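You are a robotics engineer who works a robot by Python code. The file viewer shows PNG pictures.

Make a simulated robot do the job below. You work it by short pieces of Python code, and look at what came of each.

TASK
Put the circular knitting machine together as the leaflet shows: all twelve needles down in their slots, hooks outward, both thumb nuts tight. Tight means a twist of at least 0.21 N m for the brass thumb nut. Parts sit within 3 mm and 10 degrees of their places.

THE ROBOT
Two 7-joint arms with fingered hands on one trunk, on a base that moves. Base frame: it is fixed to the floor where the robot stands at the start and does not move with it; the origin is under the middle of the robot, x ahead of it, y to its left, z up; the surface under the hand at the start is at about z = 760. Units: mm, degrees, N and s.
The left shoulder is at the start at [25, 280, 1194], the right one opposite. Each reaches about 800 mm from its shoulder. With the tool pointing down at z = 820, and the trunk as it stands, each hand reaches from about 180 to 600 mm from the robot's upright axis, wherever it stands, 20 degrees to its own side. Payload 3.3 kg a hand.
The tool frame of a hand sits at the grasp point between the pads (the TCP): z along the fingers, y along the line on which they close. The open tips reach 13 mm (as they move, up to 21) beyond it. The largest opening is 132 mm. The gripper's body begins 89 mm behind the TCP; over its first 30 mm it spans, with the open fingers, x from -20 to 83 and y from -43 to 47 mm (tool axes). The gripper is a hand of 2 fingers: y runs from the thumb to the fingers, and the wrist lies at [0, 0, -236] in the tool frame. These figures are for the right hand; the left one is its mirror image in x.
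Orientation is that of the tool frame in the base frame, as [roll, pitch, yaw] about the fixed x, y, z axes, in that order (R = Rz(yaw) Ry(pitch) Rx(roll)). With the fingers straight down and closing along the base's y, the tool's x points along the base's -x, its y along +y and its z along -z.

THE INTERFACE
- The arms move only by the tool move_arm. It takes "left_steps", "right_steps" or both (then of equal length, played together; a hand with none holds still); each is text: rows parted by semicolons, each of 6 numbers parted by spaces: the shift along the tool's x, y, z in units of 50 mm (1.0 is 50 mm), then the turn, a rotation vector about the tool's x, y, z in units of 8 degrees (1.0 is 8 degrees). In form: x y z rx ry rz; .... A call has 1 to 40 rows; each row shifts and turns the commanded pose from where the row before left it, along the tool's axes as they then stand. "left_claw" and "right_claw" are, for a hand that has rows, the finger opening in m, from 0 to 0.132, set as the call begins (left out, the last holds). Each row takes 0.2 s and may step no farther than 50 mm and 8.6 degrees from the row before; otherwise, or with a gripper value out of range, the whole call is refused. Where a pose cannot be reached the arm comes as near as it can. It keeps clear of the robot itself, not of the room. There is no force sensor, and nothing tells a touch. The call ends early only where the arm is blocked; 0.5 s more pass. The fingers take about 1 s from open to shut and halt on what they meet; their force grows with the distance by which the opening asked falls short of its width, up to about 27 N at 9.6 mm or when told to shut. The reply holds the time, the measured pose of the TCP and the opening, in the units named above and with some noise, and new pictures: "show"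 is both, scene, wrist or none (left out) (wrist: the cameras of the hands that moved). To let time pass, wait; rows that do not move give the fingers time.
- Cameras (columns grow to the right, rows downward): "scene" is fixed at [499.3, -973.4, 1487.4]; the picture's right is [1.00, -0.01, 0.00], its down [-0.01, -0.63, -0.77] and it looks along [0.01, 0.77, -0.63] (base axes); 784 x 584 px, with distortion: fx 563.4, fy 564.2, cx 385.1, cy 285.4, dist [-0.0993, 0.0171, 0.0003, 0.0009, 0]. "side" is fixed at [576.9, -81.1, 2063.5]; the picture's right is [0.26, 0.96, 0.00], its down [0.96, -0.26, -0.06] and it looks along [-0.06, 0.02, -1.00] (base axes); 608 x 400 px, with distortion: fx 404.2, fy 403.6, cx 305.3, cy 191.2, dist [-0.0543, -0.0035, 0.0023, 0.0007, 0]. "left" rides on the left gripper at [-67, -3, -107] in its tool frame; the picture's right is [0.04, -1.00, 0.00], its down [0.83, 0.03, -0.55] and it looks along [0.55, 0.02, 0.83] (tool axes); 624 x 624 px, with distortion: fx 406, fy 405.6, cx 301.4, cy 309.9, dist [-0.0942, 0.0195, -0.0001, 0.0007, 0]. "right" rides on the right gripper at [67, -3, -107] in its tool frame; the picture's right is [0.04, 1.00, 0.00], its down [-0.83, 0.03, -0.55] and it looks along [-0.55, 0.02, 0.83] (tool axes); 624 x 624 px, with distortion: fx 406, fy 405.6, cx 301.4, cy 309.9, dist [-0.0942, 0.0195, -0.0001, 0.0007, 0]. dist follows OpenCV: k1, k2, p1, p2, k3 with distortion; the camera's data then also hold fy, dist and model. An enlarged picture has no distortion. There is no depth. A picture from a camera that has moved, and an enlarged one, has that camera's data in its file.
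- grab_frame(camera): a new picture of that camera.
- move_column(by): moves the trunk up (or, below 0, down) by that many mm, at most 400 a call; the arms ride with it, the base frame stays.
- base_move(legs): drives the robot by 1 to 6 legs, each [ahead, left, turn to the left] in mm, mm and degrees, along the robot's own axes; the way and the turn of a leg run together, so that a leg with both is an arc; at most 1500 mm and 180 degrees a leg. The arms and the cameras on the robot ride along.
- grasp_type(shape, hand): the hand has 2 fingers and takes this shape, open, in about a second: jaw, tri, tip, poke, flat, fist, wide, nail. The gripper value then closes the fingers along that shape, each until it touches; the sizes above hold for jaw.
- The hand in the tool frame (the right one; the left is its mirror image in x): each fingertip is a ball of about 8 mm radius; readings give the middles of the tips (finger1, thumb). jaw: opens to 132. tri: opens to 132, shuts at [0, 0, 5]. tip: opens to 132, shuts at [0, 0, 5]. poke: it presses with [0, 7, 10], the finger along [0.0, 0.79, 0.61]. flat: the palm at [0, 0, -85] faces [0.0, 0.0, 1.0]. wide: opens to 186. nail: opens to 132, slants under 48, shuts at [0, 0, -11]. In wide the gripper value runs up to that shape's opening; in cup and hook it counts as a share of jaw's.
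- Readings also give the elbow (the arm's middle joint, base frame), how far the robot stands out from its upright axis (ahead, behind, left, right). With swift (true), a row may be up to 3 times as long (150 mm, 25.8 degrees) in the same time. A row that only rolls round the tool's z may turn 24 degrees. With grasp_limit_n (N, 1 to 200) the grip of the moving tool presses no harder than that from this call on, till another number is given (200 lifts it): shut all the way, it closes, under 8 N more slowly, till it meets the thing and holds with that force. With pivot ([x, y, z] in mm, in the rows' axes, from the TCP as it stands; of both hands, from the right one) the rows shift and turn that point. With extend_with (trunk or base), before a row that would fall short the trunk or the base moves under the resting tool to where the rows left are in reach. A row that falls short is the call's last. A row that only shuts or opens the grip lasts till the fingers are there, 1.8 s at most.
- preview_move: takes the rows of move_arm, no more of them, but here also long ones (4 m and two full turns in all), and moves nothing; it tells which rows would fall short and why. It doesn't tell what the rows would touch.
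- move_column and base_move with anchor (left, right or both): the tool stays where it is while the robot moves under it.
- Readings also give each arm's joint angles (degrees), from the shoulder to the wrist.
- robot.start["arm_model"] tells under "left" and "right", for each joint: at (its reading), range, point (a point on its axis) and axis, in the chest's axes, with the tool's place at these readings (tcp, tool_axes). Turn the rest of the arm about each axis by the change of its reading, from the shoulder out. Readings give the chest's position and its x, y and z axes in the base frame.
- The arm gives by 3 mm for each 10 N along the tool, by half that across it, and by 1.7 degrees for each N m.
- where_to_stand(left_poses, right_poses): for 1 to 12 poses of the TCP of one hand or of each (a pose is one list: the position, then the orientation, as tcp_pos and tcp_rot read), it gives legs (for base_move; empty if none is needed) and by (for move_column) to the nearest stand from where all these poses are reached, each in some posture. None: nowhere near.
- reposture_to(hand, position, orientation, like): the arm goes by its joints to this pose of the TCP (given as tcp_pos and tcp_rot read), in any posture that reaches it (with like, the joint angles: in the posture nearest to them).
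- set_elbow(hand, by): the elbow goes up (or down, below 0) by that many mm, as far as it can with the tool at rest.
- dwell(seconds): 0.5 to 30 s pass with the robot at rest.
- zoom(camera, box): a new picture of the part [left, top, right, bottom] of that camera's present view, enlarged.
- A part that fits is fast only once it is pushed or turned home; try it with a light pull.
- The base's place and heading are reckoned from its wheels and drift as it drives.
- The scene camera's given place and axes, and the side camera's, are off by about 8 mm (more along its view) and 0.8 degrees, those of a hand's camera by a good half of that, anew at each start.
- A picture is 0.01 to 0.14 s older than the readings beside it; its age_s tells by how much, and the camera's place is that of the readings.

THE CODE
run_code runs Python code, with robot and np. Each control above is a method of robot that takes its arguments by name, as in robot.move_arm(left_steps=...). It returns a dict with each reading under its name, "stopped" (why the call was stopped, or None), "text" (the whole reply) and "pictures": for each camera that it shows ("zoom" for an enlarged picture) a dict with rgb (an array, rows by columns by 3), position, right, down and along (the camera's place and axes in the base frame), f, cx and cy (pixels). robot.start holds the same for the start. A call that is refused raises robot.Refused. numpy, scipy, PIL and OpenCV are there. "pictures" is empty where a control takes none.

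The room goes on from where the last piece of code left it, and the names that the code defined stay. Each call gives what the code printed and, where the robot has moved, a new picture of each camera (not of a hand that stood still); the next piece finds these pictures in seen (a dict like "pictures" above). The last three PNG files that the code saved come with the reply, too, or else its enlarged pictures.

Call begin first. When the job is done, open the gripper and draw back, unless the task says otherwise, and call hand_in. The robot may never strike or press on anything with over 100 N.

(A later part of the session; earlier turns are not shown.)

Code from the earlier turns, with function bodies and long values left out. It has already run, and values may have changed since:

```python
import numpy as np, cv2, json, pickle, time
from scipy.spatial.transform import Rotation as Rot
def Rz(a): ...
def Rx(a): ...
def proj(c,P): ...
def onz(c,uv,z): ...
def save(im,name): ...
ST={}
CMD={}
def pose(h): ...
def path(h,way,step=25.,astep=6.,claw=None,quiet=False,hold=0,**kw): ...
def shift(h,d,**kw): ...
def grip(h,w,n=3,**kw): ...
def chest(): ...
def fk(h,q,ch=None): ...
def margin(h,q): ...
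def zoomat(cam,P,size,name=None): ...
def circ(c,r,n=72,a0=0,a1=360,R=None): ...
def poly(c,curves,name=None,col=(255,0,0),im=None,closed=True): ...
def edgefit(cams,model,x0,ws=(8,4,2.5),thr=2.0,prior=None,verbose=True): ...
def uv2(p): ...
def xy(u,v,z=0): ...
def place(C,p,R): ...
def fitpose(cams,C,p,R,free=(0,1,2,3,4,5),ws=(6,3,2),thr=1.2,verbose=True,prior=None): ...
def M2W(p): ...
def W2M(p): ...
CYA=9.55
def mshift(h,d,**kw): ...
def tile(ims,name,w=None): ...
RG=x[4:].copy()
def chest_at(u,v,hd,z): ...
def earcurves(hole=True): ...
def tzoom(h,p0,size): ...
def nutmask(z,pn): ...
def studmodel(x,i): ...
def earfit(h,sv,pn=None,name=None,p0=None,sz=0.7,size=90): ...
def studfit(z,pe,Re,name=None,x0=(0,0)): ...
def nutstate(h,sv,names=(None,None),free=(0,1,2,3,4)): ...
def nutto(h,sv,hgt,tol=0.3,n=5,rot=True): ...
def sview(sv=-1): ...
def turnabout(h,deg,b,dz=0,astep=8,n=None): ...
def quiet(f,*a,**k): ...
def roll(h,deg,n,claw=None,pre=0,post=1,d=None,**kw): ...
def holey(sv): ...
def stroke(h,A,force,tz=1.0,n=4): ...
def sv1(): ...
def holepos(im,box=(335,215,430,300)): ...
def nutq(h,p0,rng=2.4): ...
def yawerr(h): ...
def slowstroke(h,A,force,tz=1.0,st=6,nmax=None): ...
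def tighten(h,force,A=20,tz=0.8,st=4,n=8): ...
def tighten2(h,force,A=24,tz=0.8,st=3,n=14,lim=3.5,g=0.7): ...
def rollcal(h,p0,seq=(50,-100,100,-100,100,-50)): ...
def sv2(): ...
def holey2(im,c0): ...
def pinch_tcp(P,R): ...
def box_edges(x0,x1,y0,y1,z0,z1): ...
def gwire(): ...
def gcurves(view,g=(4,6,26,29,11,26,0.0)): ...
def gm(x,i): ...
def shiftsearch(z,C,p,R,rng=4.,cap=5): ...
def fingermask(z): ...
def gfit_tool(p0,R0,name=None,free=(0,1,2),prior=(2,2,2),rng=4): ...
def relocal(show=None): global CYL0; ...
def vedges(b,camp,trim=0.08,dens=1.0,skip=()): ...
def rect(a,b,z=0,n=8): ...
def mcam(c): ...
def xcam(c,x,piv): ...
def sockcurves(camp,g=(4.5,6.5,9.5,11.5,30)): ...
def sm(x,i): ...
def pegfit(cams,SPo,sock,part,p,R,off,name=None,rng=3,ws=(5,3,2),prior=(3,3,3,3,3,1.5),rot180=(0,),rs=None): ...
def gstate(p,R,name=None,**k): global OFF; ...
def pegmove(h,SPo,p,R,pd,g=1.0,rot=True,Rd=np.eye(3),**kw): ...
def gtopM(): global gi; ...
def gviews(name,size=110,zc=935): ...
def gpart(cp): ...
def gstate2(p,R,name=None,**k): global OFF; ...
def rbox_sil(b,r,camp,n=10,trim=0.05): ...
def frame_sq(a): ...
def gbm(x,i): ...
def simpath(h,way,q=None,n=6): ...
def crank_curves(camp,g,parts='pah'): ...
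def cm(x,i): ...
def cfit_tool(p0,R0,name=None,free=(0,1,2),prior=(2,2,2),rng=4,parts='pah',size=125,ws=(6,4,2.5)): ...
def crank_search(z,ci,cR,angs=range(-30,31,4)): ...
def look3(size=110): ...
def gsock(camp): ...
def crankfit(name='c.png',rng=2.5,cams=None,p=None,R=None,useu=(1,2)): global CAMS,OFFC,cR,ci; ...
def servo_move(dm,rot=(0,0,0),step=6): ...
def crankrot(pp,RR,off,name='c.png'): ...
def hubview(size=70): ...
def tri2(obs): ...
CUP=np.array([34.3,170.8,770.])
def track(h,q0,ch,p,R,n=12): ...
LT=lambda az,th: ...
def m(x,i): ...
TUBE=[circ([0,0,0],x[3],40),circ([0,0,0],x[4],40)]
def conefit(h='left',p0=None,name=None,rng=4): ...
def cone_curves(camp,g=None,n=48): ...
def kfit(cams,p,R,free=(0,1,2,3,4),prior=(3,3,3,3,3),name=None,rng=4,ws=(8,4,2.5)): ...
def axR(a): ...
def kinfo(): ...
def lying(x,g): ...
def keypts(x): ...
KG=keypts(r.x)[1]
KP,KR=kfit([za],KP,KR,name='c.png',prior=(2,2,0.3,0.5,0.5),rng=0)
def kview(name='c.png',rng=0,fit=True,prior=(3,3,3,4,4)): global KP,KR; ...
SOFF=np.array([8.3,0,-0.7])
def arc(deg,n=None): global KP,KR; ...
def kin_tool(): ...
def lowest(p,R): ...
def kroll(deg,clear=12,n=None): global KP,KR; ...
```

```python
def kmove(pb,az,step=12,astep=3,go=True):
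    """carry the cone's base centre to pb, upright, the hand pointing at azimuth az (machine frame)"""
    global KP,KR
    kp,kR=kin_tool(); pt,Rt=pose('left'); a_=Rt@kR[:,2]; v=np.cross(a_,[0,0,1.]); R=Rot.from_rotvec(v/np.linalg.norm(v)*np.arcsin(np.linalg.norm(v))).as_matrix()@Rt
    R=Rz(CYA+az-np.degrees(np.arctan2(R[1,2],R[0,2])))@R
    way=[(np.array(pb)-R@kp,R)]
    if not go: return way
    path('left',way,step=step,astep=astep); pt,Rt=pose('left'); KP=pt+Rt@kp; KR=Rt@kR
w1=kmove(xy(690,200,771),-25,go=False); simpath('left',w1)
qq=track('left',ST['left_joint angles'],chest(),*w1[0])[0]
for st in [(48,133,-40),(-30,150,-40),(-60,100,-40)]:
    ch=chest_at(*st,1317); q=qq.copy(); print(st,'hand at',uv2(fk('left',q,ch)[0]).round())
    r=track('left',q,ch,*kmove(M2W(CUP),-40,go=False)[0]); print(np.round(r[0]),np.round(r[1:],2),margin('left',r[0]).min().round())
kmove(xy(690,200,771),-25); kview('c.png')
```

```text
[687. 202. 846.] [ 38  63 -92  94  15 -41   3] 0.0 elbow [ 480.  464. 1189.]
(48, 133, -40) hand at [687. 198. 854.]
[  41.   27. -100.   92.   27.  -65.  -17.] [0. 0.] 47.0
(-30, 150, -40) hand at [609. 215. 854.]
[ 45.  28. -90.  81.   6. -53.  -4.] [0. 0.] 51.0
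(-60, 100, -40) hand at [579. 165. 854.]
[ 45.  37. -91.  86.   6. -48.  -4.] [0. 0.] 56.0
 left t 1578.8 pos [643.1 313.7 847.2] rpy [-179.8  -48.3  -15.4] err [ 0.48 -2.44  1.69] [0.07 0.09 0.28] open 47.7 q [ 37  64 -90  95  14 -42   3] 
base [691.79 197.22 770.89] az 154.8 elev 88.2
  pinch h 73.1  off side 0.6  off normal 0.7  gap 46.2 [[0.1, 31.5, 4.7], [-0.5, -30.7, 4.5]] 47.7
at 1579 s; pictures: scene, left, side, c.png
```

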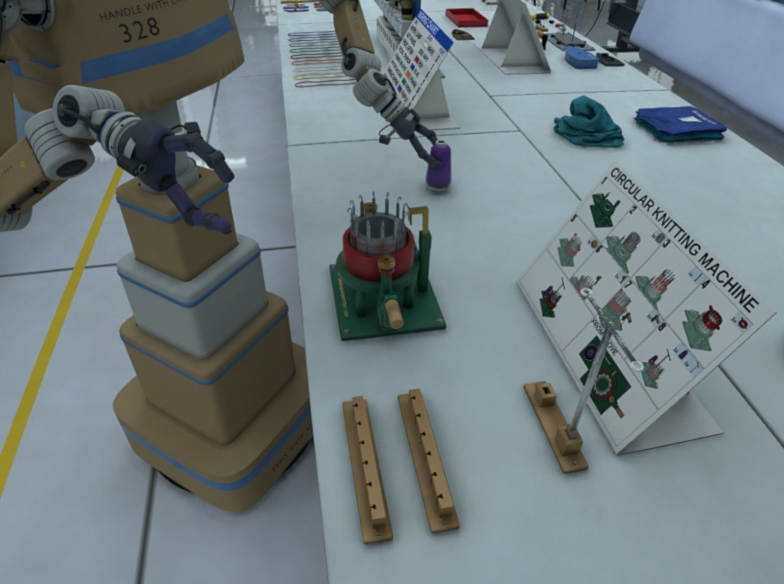

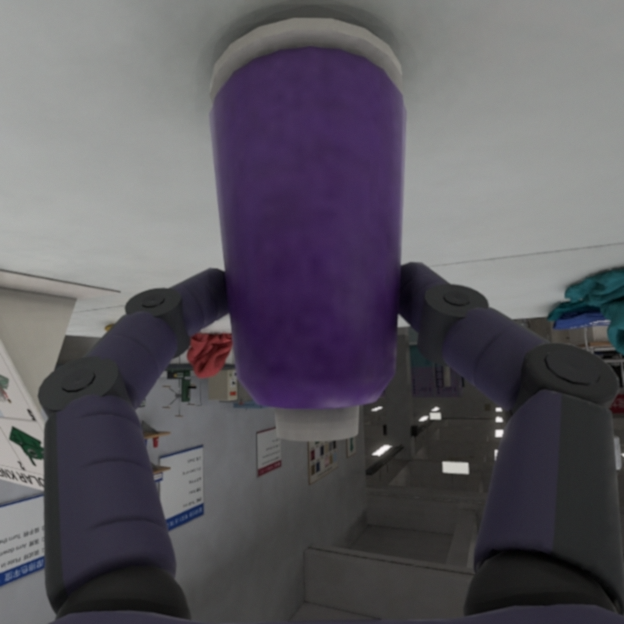

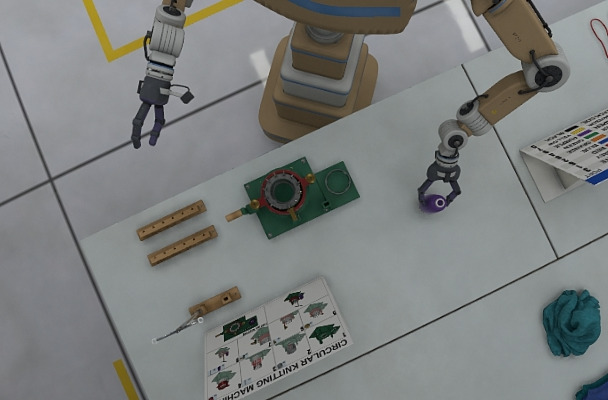

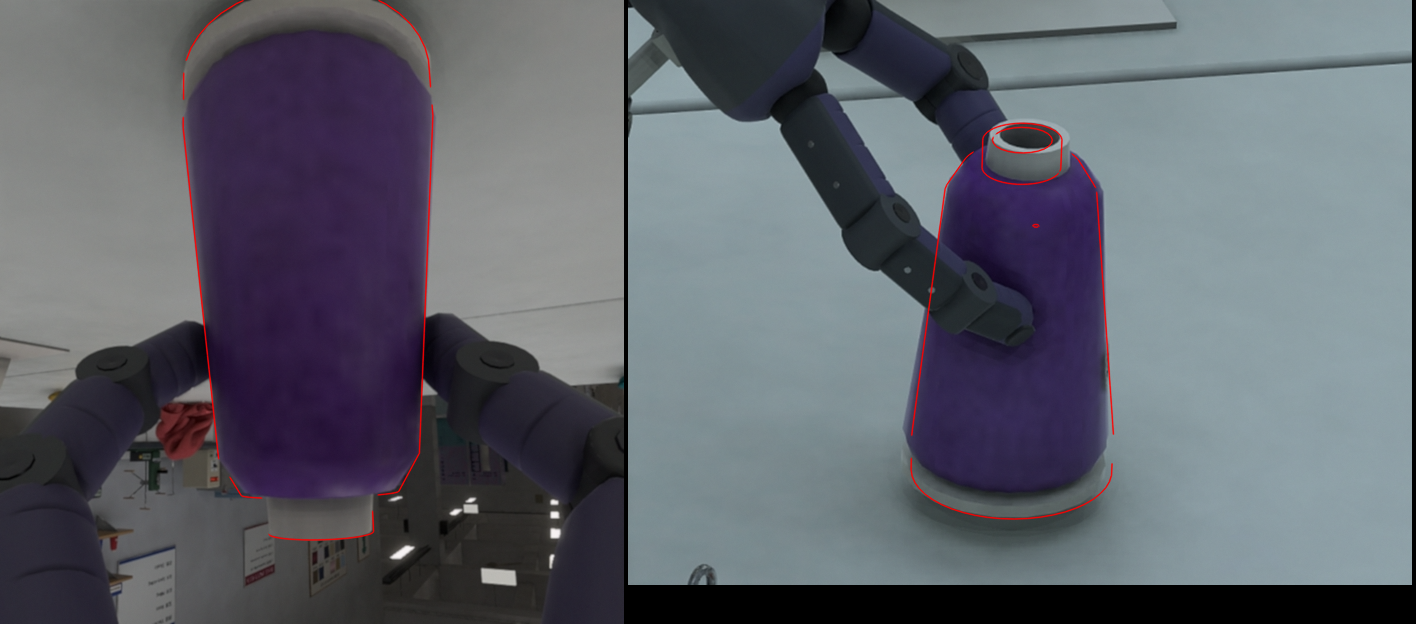

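```python
s=zoomat('scene',KP+[8,0,60],190)
p_,R_=kfit([s],KP+SOFF,np.eye(3),prior=(3,0.5,3,0.5,4),rng=3,name='d.png'); print('scene axis',R_[:,2].round(3))
ax=R_[:,2].copy(); ax[1]=0; ax/=np.linalg.norm(ax)
pin=KP+KR[:,2]*72; KR=axR(ax); KP=pin-KR[:,2]*72; KIT=kin_tool(); print(KIT[0],KIT[1][:,2])
kmove(xy(640,130,788),-35); print(ST['left_opening'])
kmove(M2W(CUP+[55,70,18]),-40)
```

```text
scene axis [ 0.01 -0.01  1.  ]
[-55.91   0.19  52.01] [ 0.76 -0.01 -0.66]
 left t 1580.9 pos [607.  237.8 865.4] rpy [-179.5  -48.8  -26. ] err [ 1.17 -0.68  1.09] [0.1  0.23 0.12] open 47.7 q [ 40  60 -93 103  16 -46  -7] 
47.7
 left t 1584.4 pos [540.4 124.7 864.1] rpy [-179.3  -49.1  -30.9] err [ 1.91 -0.11 -0.21] [ 0.08 -0.1   0.37] open 47.7 q [ 41  44 -97 104  27 -59 -19]
at 1584 s; pictures: scene, left, side, d.png
```

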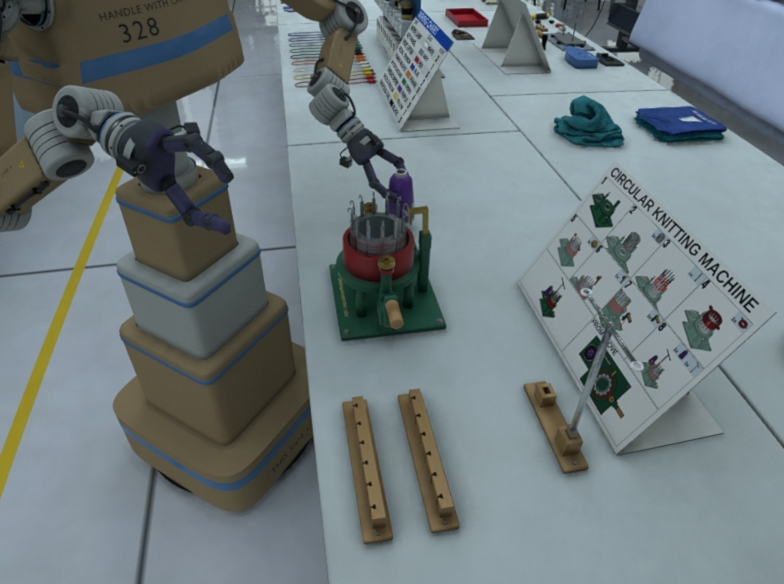

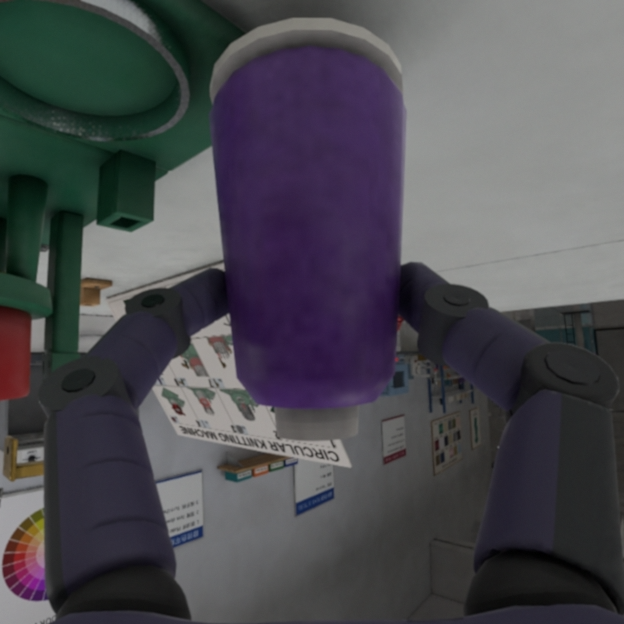

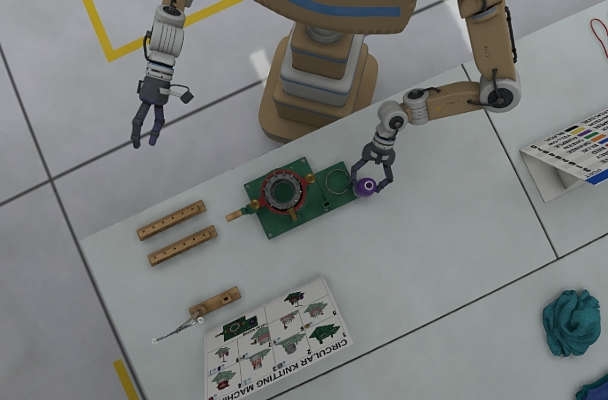

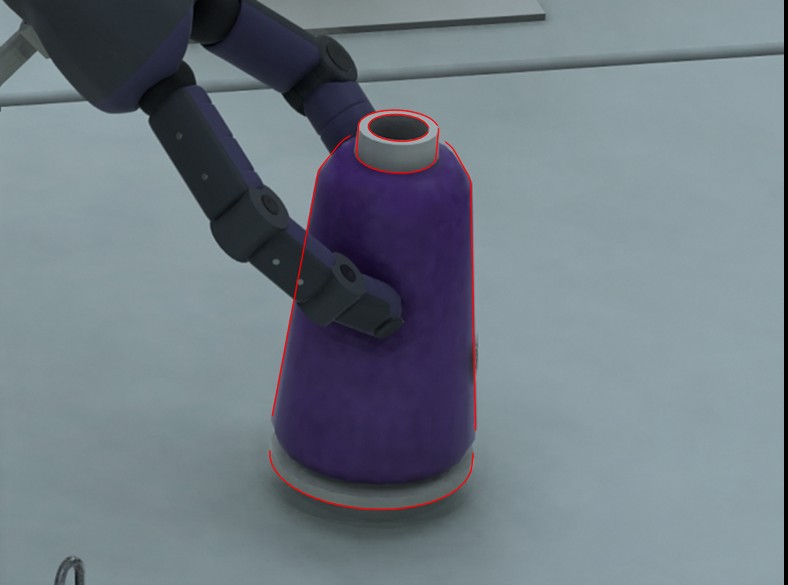

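```python
def cupfit(name='c.png',first=False,dz=(0,0,0)):
    global CUPS,CUPL,RG
    pt,Rt=pose('left'); kp=pt+Rt@KIT[0]; kR=Rt@KIT[1]
    s=zoomat('side',(CUPS+kp+[0,0,40])/2,190 if first else 130); l=zoomat('left',(CUPL+kp)/2,190 if first else 130)
    if first:
        def m(x,i): return [circ([x[0],x[1],778],x[2],60),circ([x[0],x[1],778],x[3],60)]
        q=shiftsearch(s,[circ([0,0,0],RG[0],60),circ([0,0,0],RG[1],60)],CUPS,np.eye(3),10); q=onz(s,proj(s,q)[0],778)
        x=edgefit([s],m,np.r_[q[:2],RG],ws=(4,2.5,2),thr=1,prior=[2,2,1,1],verbose=False); CUPS=np.r_[x[:2],778]; RG=x[2:]; print('ring',RG)
    RC=[circ([0,0,0],RG[0],60),circ([0,0,0],RG[1],60)]
    q=shiftsearch(l,RC,CUPL,np.eye(3),8 if first else 2); q=onz(l,proj(l,q)[0],CUPL[2]); CUPL,_=fitpose([l],RC,q,np.eye(3),free=(0,1,2),ws=(6,4,2.5),prior=[3,3,1.5 if first else 0.3],verbose=False)
    p0=kp+CUPS-CUPL; p0[2]=kp[2]
    ps,Rs=kfit([s],p0,kR,prior=(3,3,0.3,1,1),rng=4)
    print('cone-cup: side',W2M(ps)-W2M(CUPS),'axis',Rs[:,2].round(3),' hand',W2M(kp)-W2M(CUPL),'cup z',CUPL[2].round(1),'cone z',kp[2].round(1))
    tile([poly(s,place(RC,CUPS,np.eye(3))+place(cone_curves(Rs.T@(s['position']-ps)),ps,Rs),closed=False),poly(l,place(RC,CUPL,np.eye(3))+place(cone_curves(kR.T@(l['position']-kp)),kp,kR),closed=False)],name)
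    return ps-CUPS,kp-CUPL
RG=np.array([36.7,39.7]); CUPS=M2W(CUP+[-3,4.6,8]); CUPL=M2W(CUP+[0,0,8])
ds,dl=cupfit(first=True); print(W2M(CUPL),W2M(CUPS))
```

```text
ring [37.   40.08]
cone-cup: side [54.56 65.01  9.43] axis [-0.01 -0.02  1.  ]  hand [53.57 65.5   6.11] cup z 781.7 cone z 787.8
[ 37.75 174.98 781.68] [ 31.34 175.12 778.  ]
at 1584 s; pictures: c.png
```

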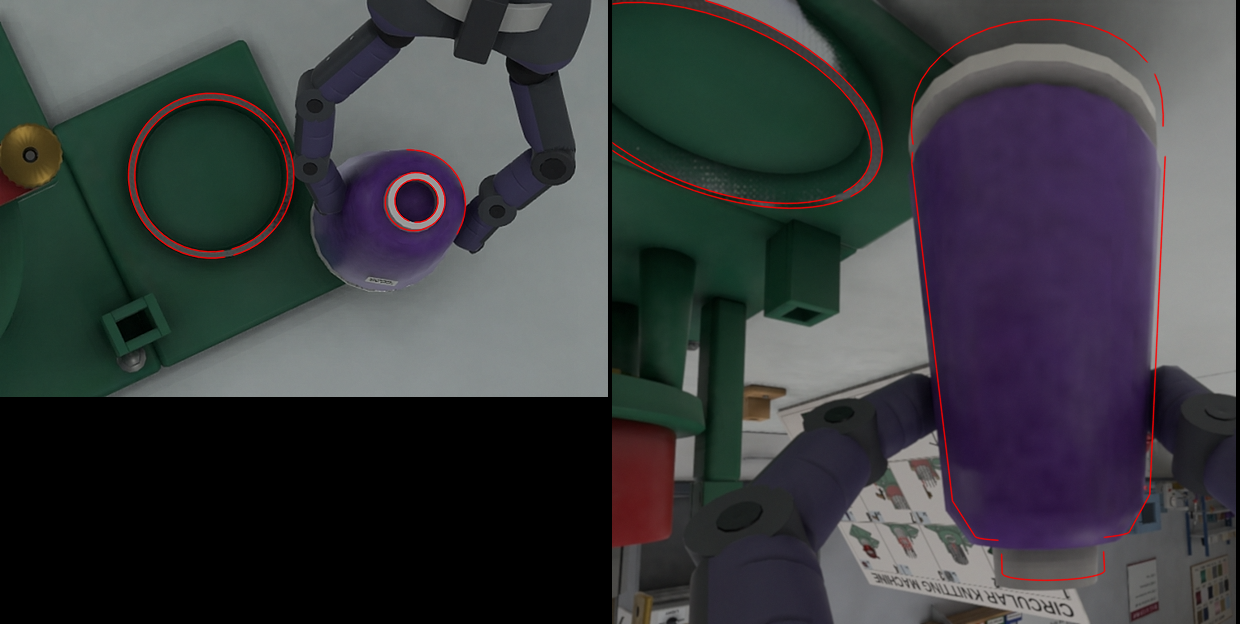

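```python
pt,Rt=pose('left'); KP=pt+Rt@KIT[0]; KR=Rt@KIT[1]
z=zoomat('left',KP+[0,0,55],160)
for it in range(2): KP,KR=kfit([z],KP,KR,prior=(3,3,3,0.7,0.7),rng=4,name='d.png',ws=(10,5,2.5))
KIT=kin_tool(); print(KIT[0],KIT[1][:,2],KR[:,2].round(3),W2M(KP)-W2M(CUPL))
shift('left',[0,0,5])
shift('left',[-ds[0],-ds[1],0],step=10)
ds,dl=cupfit()
```

```text
[-51.32   1.72  53.35] [ 0.73 -0.   -0.68] [-0.04  0.02  1.  ] [55.66 61.73  8.68]
 left t 1585.1 pos [540.7 124.  870. ] rpy [-179.3  -49.1  -30.9] err [ 2.21 -0.81  0.69] [ 0.08 -0.1   0.37] open 47.7 q [ 41  44 -96 106  26 -60 -19] 
 left t 1587.3 pos [496.6  50.5 870.1] rpy [-179.2  -49.1  -30.9] err [ 1.12 -1.14  0.79] [ 0.13 -0.14  0.45] open 47.7 q [  44   29 -102  100   34  -70  -22] 
cone-cup: side [ 0.59 -1.76 18.06] axis [-0.01 -0.01  1.  ]  hand [ 0.53 -4.26 14.75] cup z 781.6 cone z 796.4
at 1587 s; pictures: scene, left, side, d.png, c.png
```

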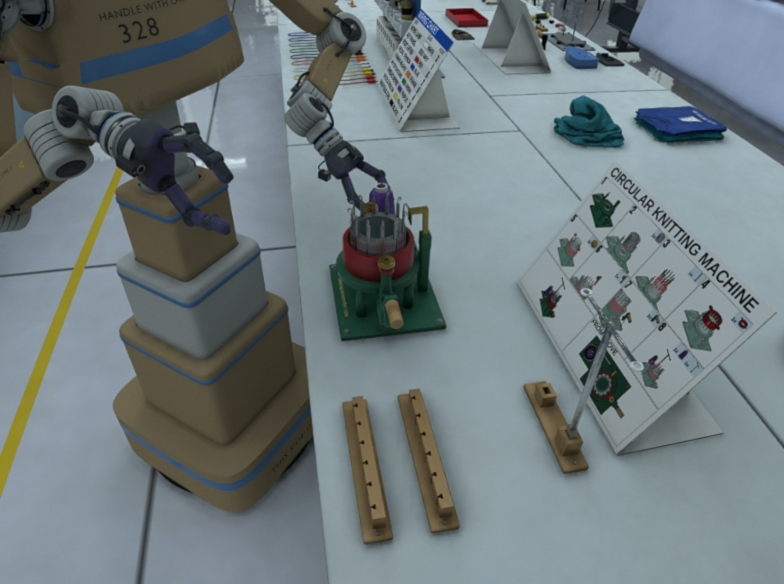

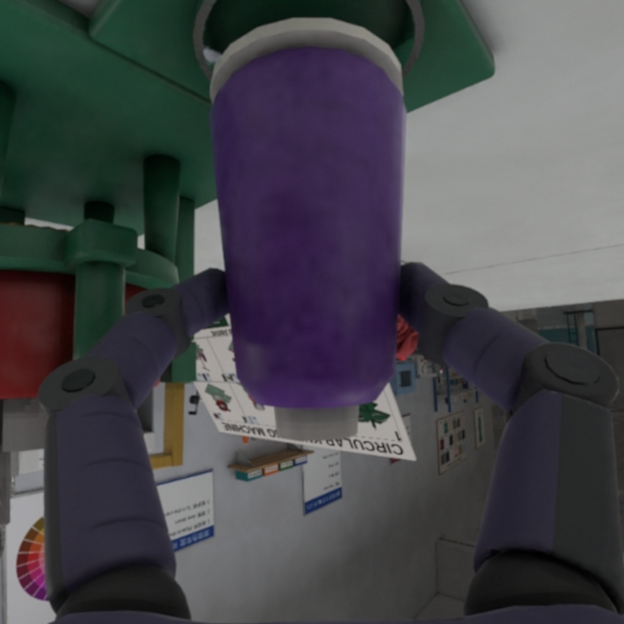

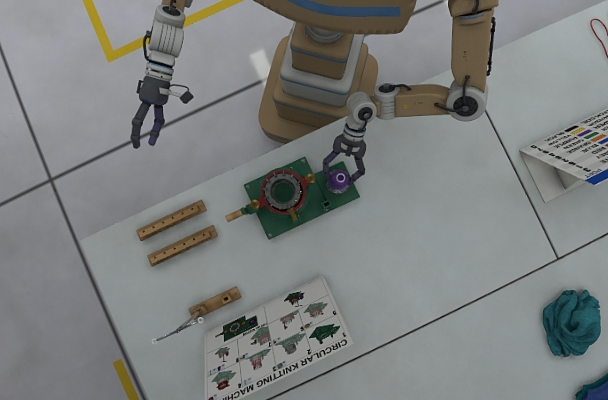

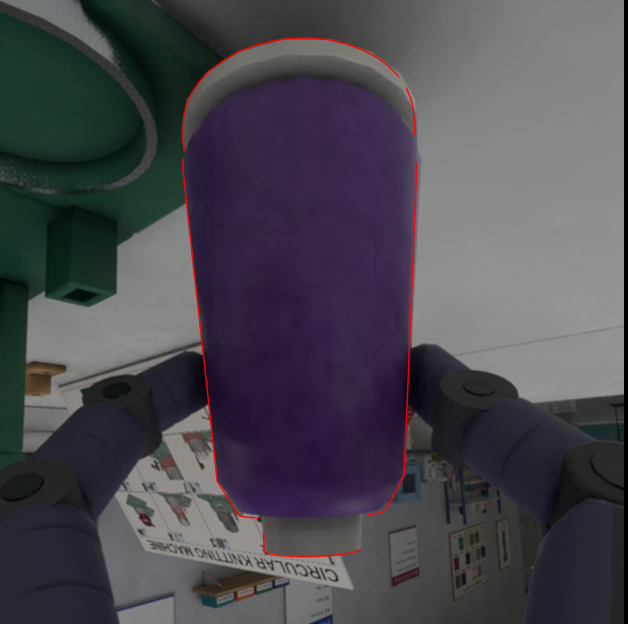

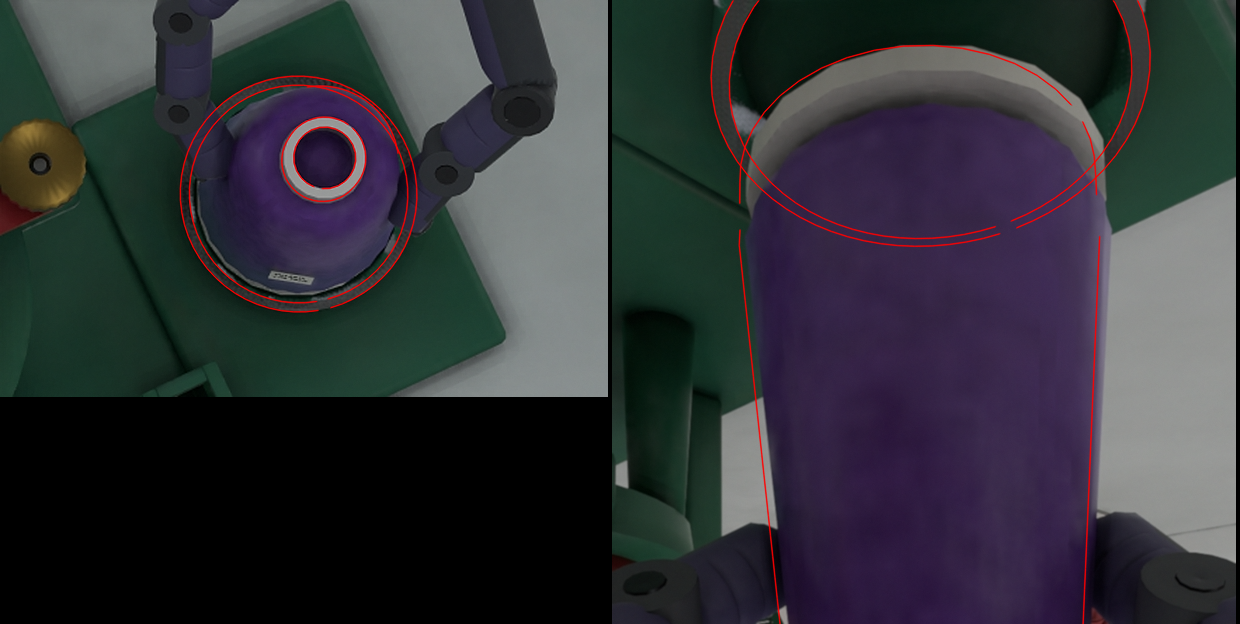

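```python
mshift('left',[-0.3,2,-11],step=5)
def cupfit2(name='c.png',zb=None):
    global CUPL
    pt,Rt=pose('left'); kp=pt+Rt@KIT[0]; kR=Rt@KIT[1]
    s=zoomat('side',CUPS+[0,0,30],110); l=zoomat('left',CUPL+[0,0,25],150)
    RC=[circ([0,0,0],RG[0],60),circ([0,0,0],RG[1],60)]
    CUPL,_=fitpose([l],RC,CUPL,np.eye(3),free=(0,1,2),ws=(8,4,2.5),prior=[2,2,0.3],verbose=False)
    kp,kR=kfit([l],kp,kR,prior=(2,2,1,0.5,0.5),rng=0,ws=(10,5,2.5))
    hb=kp[2]-CUPL[2]
    FL=[circ([0,0,0],KG[0],40,-110,60)]
    p0=CUPS+[0,0,hb+KG[1]]
    pf,_=fitpose([s],FL,p0,np.eye(3),free=(0,1),ws=(5,3,2),prior=[2,2],verbose=False)
    tp=shiftsearch(s,TUBE,CUPS+[0,0,hb+KG[8]],np.eye(3),5); tp=onz(s,proj(s,tp)[0],CUPS[2]+hb+KG[8]); tp,_=fitpose([s],TUBE,tp,np.eye(3),free=(0,1),ws=(4,2.5),prior=[2,2],verbose=False)
    print('side flange',(W2M(pf)-W2M(CUPS))[:2],'top',(W2M(tp)-W2M(CUPS))[:2],' hand',W2M(kp)-W2M(CUPL),'cone z',kp[2].round(1),'in tool',(Rt.T@(kp-pt)).round(1))
    tile([poly(s,place(RC,CUPS,np.eye(3))+place(FL,pf,np.eye(3))+place(TUBE,tp,np.eye(3)),closed=False),s['rgb'],poly(l,place(RC,CUPL,np.eye(3))+place(cone_curves(kR.T@(l['position']-kp)),kp,kR),closed=False)],name)
cupfit2()
```

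```text
left t 1588.2 pos [496.3  53.4 859.3] rpy [-179.2  -49.1  -30.8] err [ 1.45 -0.17  0.99] [ 0.13 -0.14  0.55] open 47.7 q [  43   28 -103   98   34  -68  -22] 
side flange [ 0.99 -0.9 ] top [-0.89 -0.53]  hand [-0.2   0.13  4.54] cone z 784.9 in tool [-52.7  -0.3  52.8]
at 1588 s; pictures: scene, left, side, c.png
```

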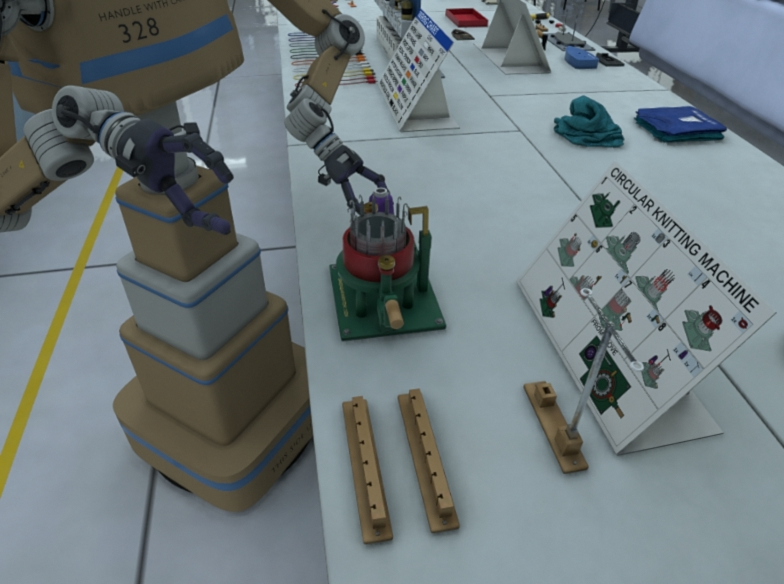

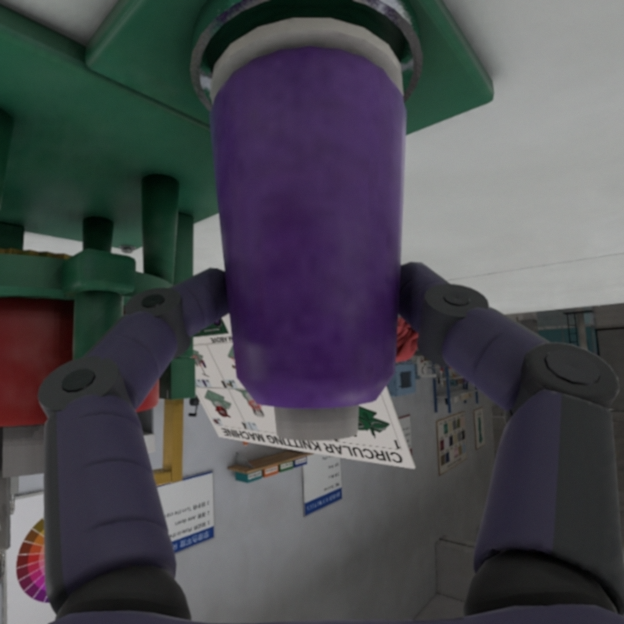

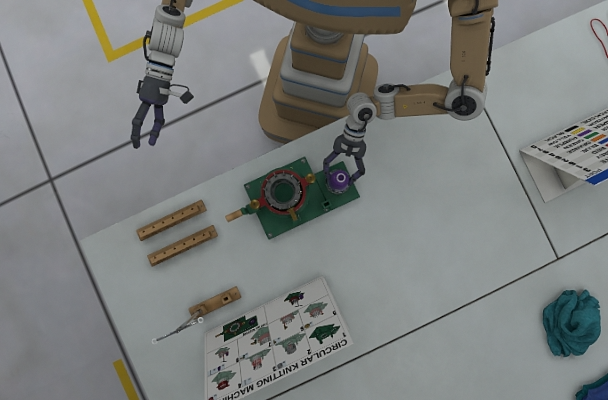

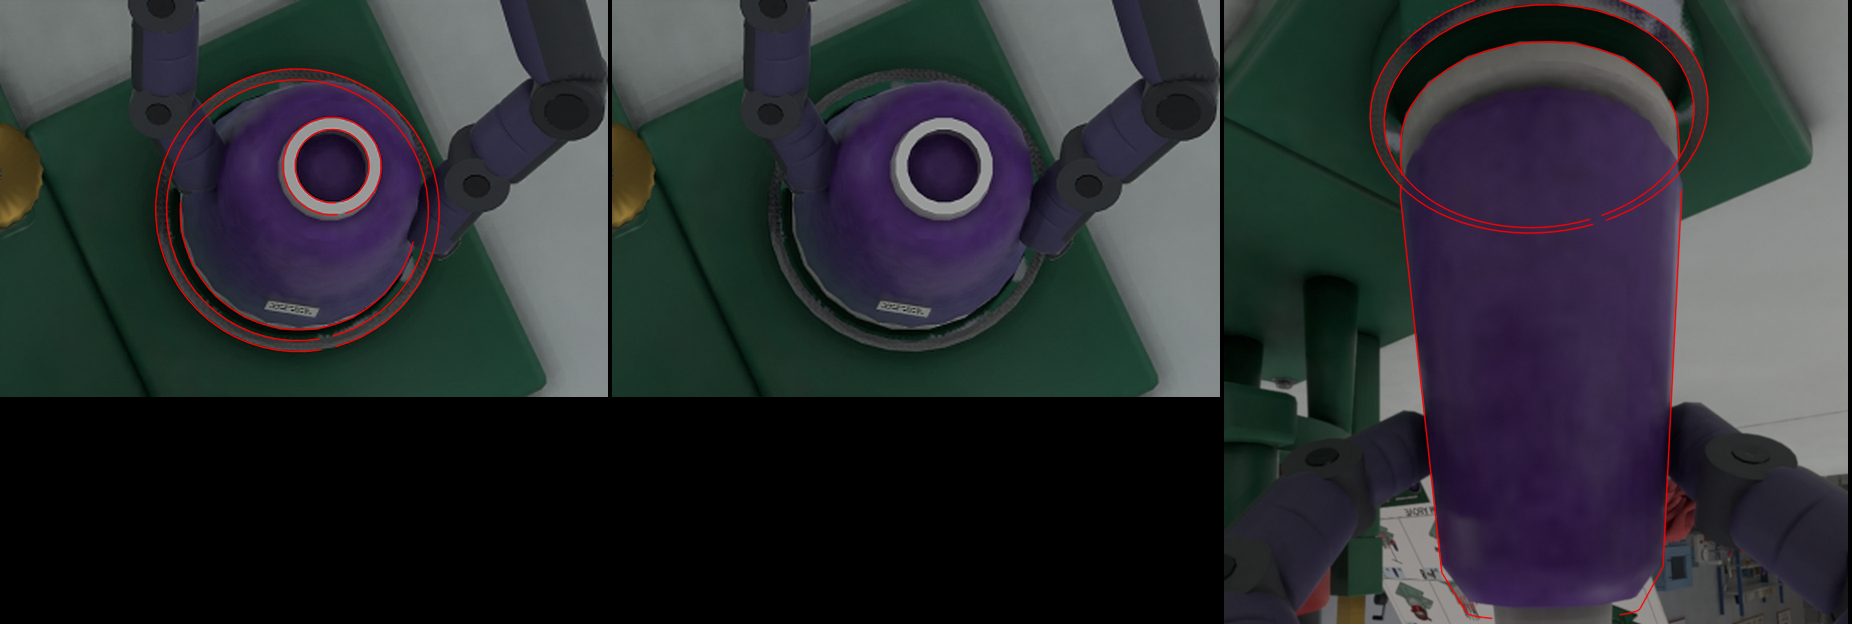

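```python
mshift('left',[-0.3,0.4,-12.5],step=4)
cupfit2()
```

```text
left t 1589.3 pos [497.3  53.2 848.2] rpy [-179.2  -49.1  -30.8] err [ 2.81 -0.71  2.39] [ 0.13 -0.14  0.55] open 47.7 q [  42   28 -102   95   34  -66  -21] 
side flange [ 1.58 -0.58] top [-0.11 -0.4 ]  hand [ 0.23  0.46 -6.42] cone z 775.2 in tool [-51.9  -0.9  51.5]
at 1589 s; pictures: scene, left, side, c.png
```

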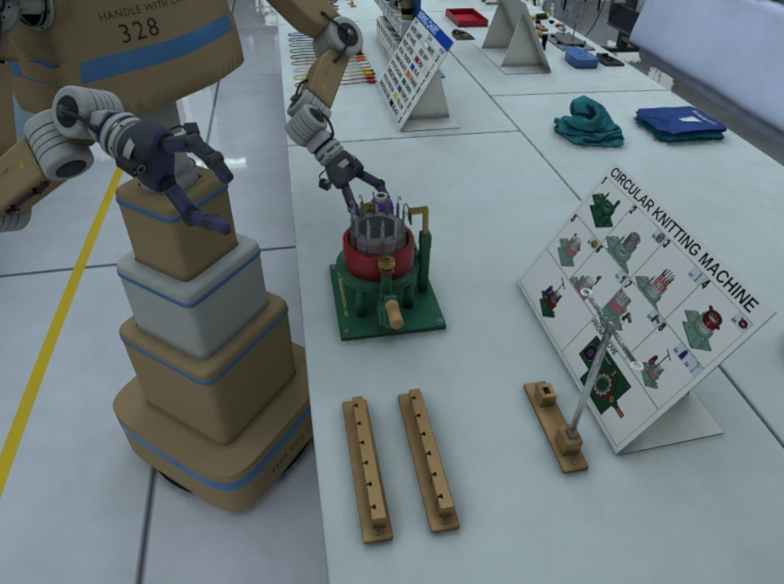

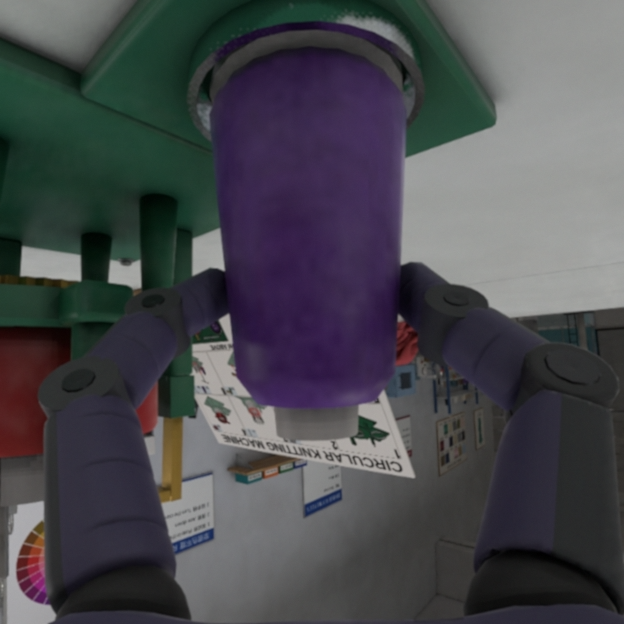

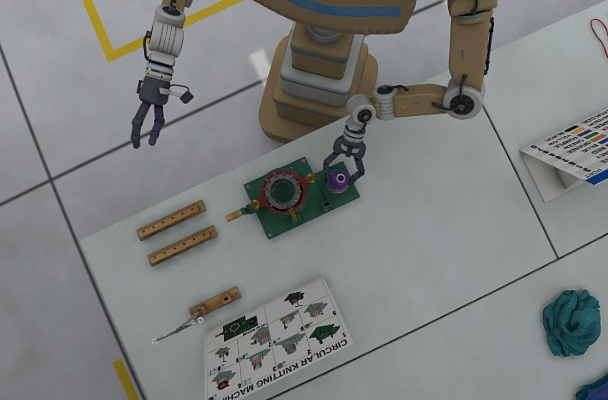

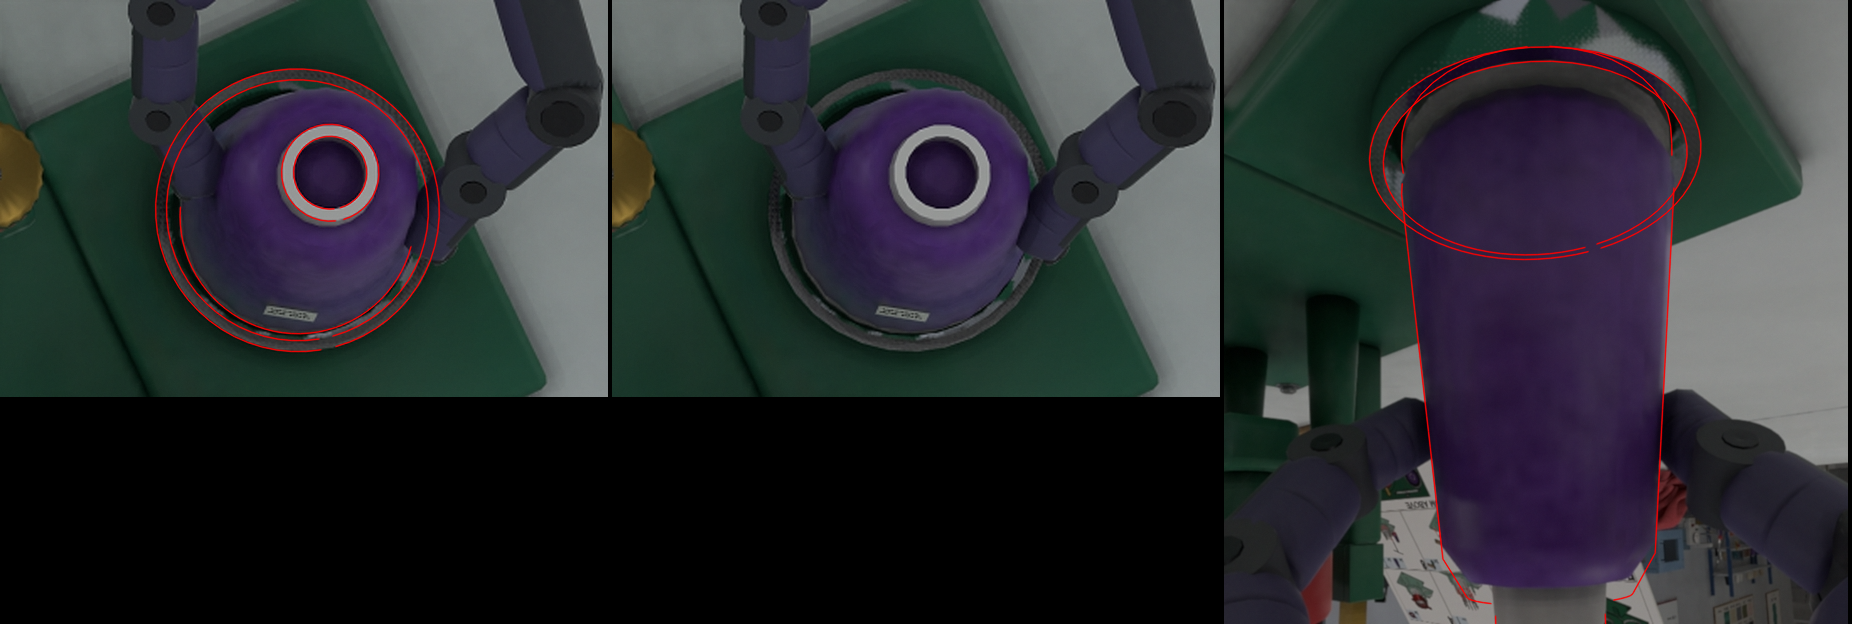

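```python
mshift('left',[-1,0.3,-3.5],step=2); cupfit2(name='c.png')
mshift('left',[0,0,-2.5],step=1.5); cupfit2(name='c.png')
```

```text
left t 1590.0 pos [496.9  52.3 845.9] rpy [-179.4  -49.3  -30.7] err [ 3.45 -1.74  3.59] [-0.08 -0.24  0.5 ] open 47.7 q [  42   27 -103   95   34  -66  -21] 
side flange [ 0.5  -1.31] top [ 0.27 -1.42]  hand [ 0.18 -0.98 -6.96] cone z 774.5 in tool [-51.2   0.   49.9]
 left t 1590.5 pos [496.8  52.1 845.5] rpy [-179.4  -49.3  -30.7] err [ 3.35 -1.94  5.69] [-0.08 -0.24  0.5 ] open 47.8 q [  42   27 -103   94   34  -66  -21] 
side flange [ 0.31 -1.07] top [ 0.02 -1.06]  hand [  1.75  -3.33 -10.58] cone z 770.8 in tool [-52.2   0.2  53.9]
at 1590 s; pictures: scene, side, c.png
```

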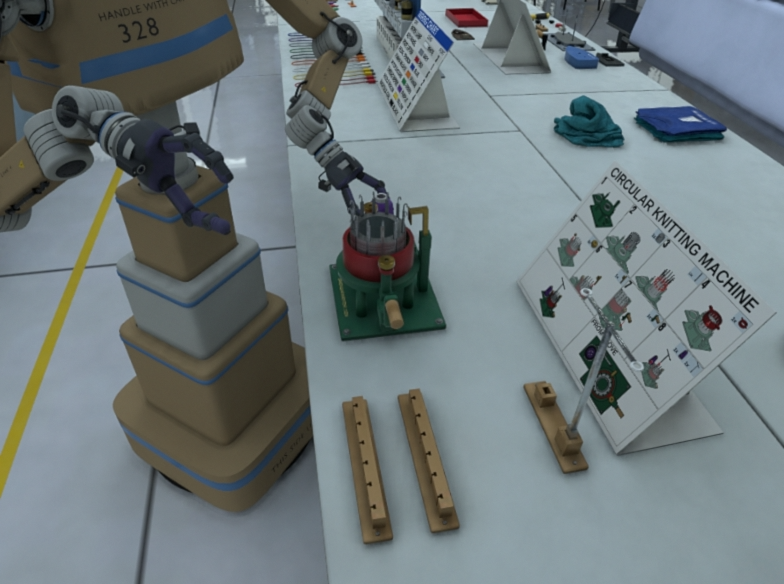

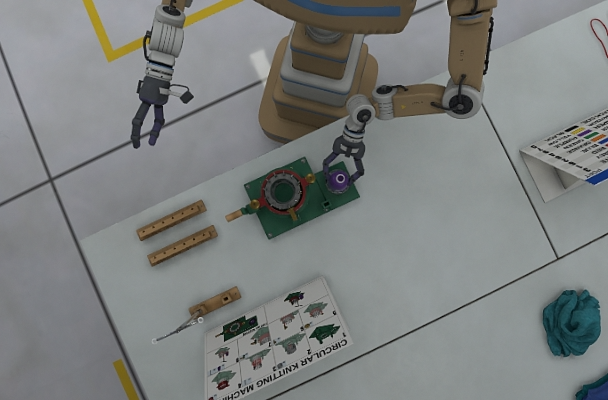

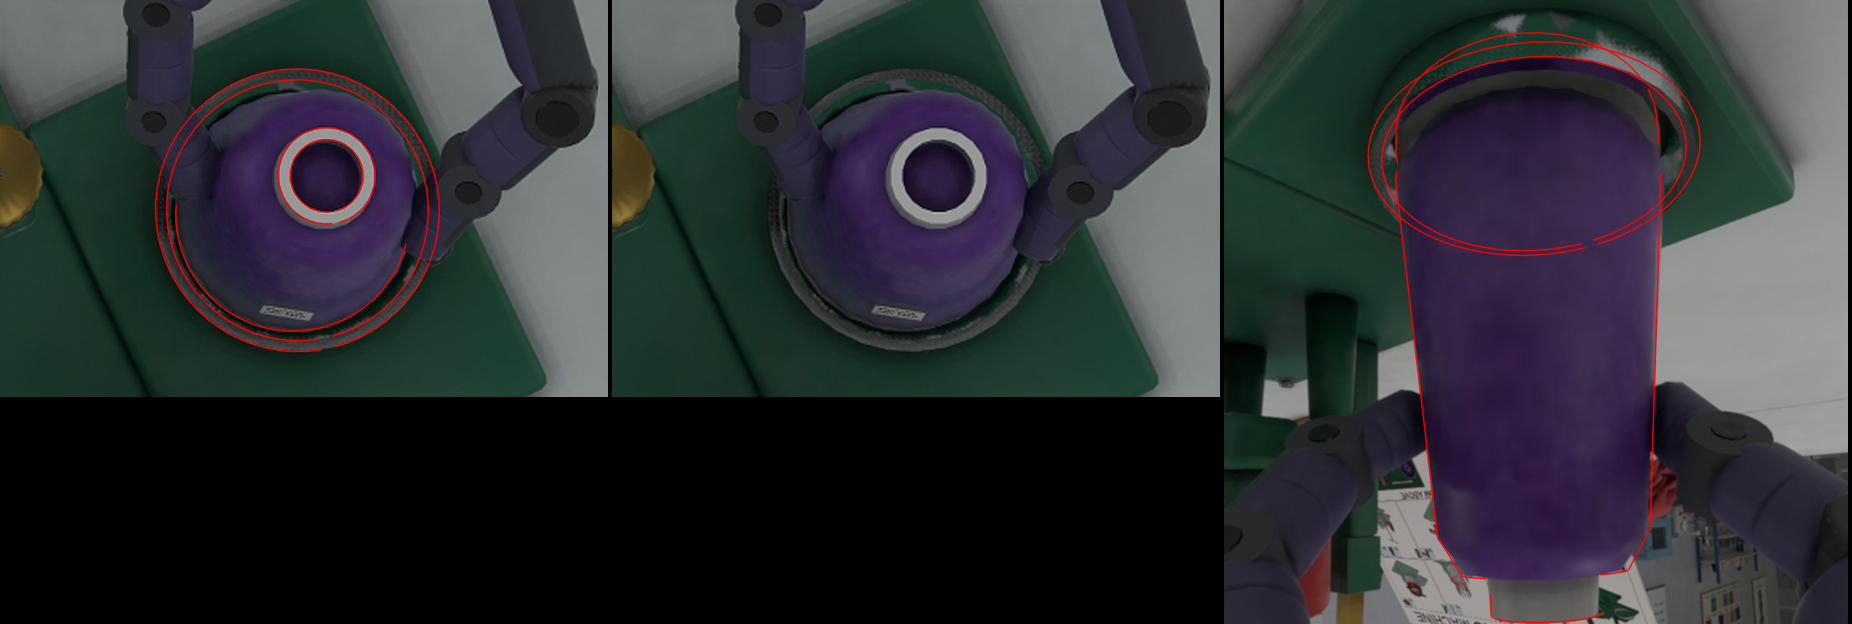

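```python
mshift('left',[0.5,0.5,3.5],step=2)
grip('left',74,n=5)
p,R=CMD['left']
path('left',[(p-R[:,2]*50,R),(p-R[:,2]*70+[0,0,60],R)],step=10)
s=zoomat('side',CUPS+[0,0,30],110)
tp=shiftsearch(s,TUBE,CUPS+[0,0,-10+KG[8]],np.eye(3),5); tp=onz(s,proj(s,tp)[0],CUPS[2]-10.5+KG[8]); tp,_=fitpose([s],TUBE,tp,np.eye(3),free=(0,1),ws=(4,2.5),prior=[2,2],verbose=False)
print('top vs cup',(W2M(tp)-W2M(CUPS))[:2])
save(poly(s,place(TUBE,tp,np.eye(3))+[circ(CUPS,RG[0],60),circ(CUPS,RG[1],60)],closed=False),'c.png')
```

```text
left t 1591.2 pos [496.4  52.6 846. ] rpy [-179.4  -49.2  -30.7] err [ 2.54 -2.02  2.69] [-0.03 -0.16  0.5 ] open 47.8 q [  42   27 -103   95   34  -66  -21] 
 left t 1593.1 pos [496.8  53.1 845.3] rpy [-179.2  -49.1  -30.9] err [ 2.94 -1.52  1.99] [ 0.13 -0.14  0.45] open 74.1 q [  42   27 -103   95   34  -66  -21] 
 left t 1596.1 pos [451.8  78.4 951.3] rpy [-179.3  -49.   -30.9] err [ 3.52 -3.01  2.11] [ 0.13 -0.02  0.37] open 74.1 q [  76   20 -144  124   59  -92  -10] 
top vs cup [-0.12 -0.68]
at 1596 s; pictures: scene, left, side, c.png
```

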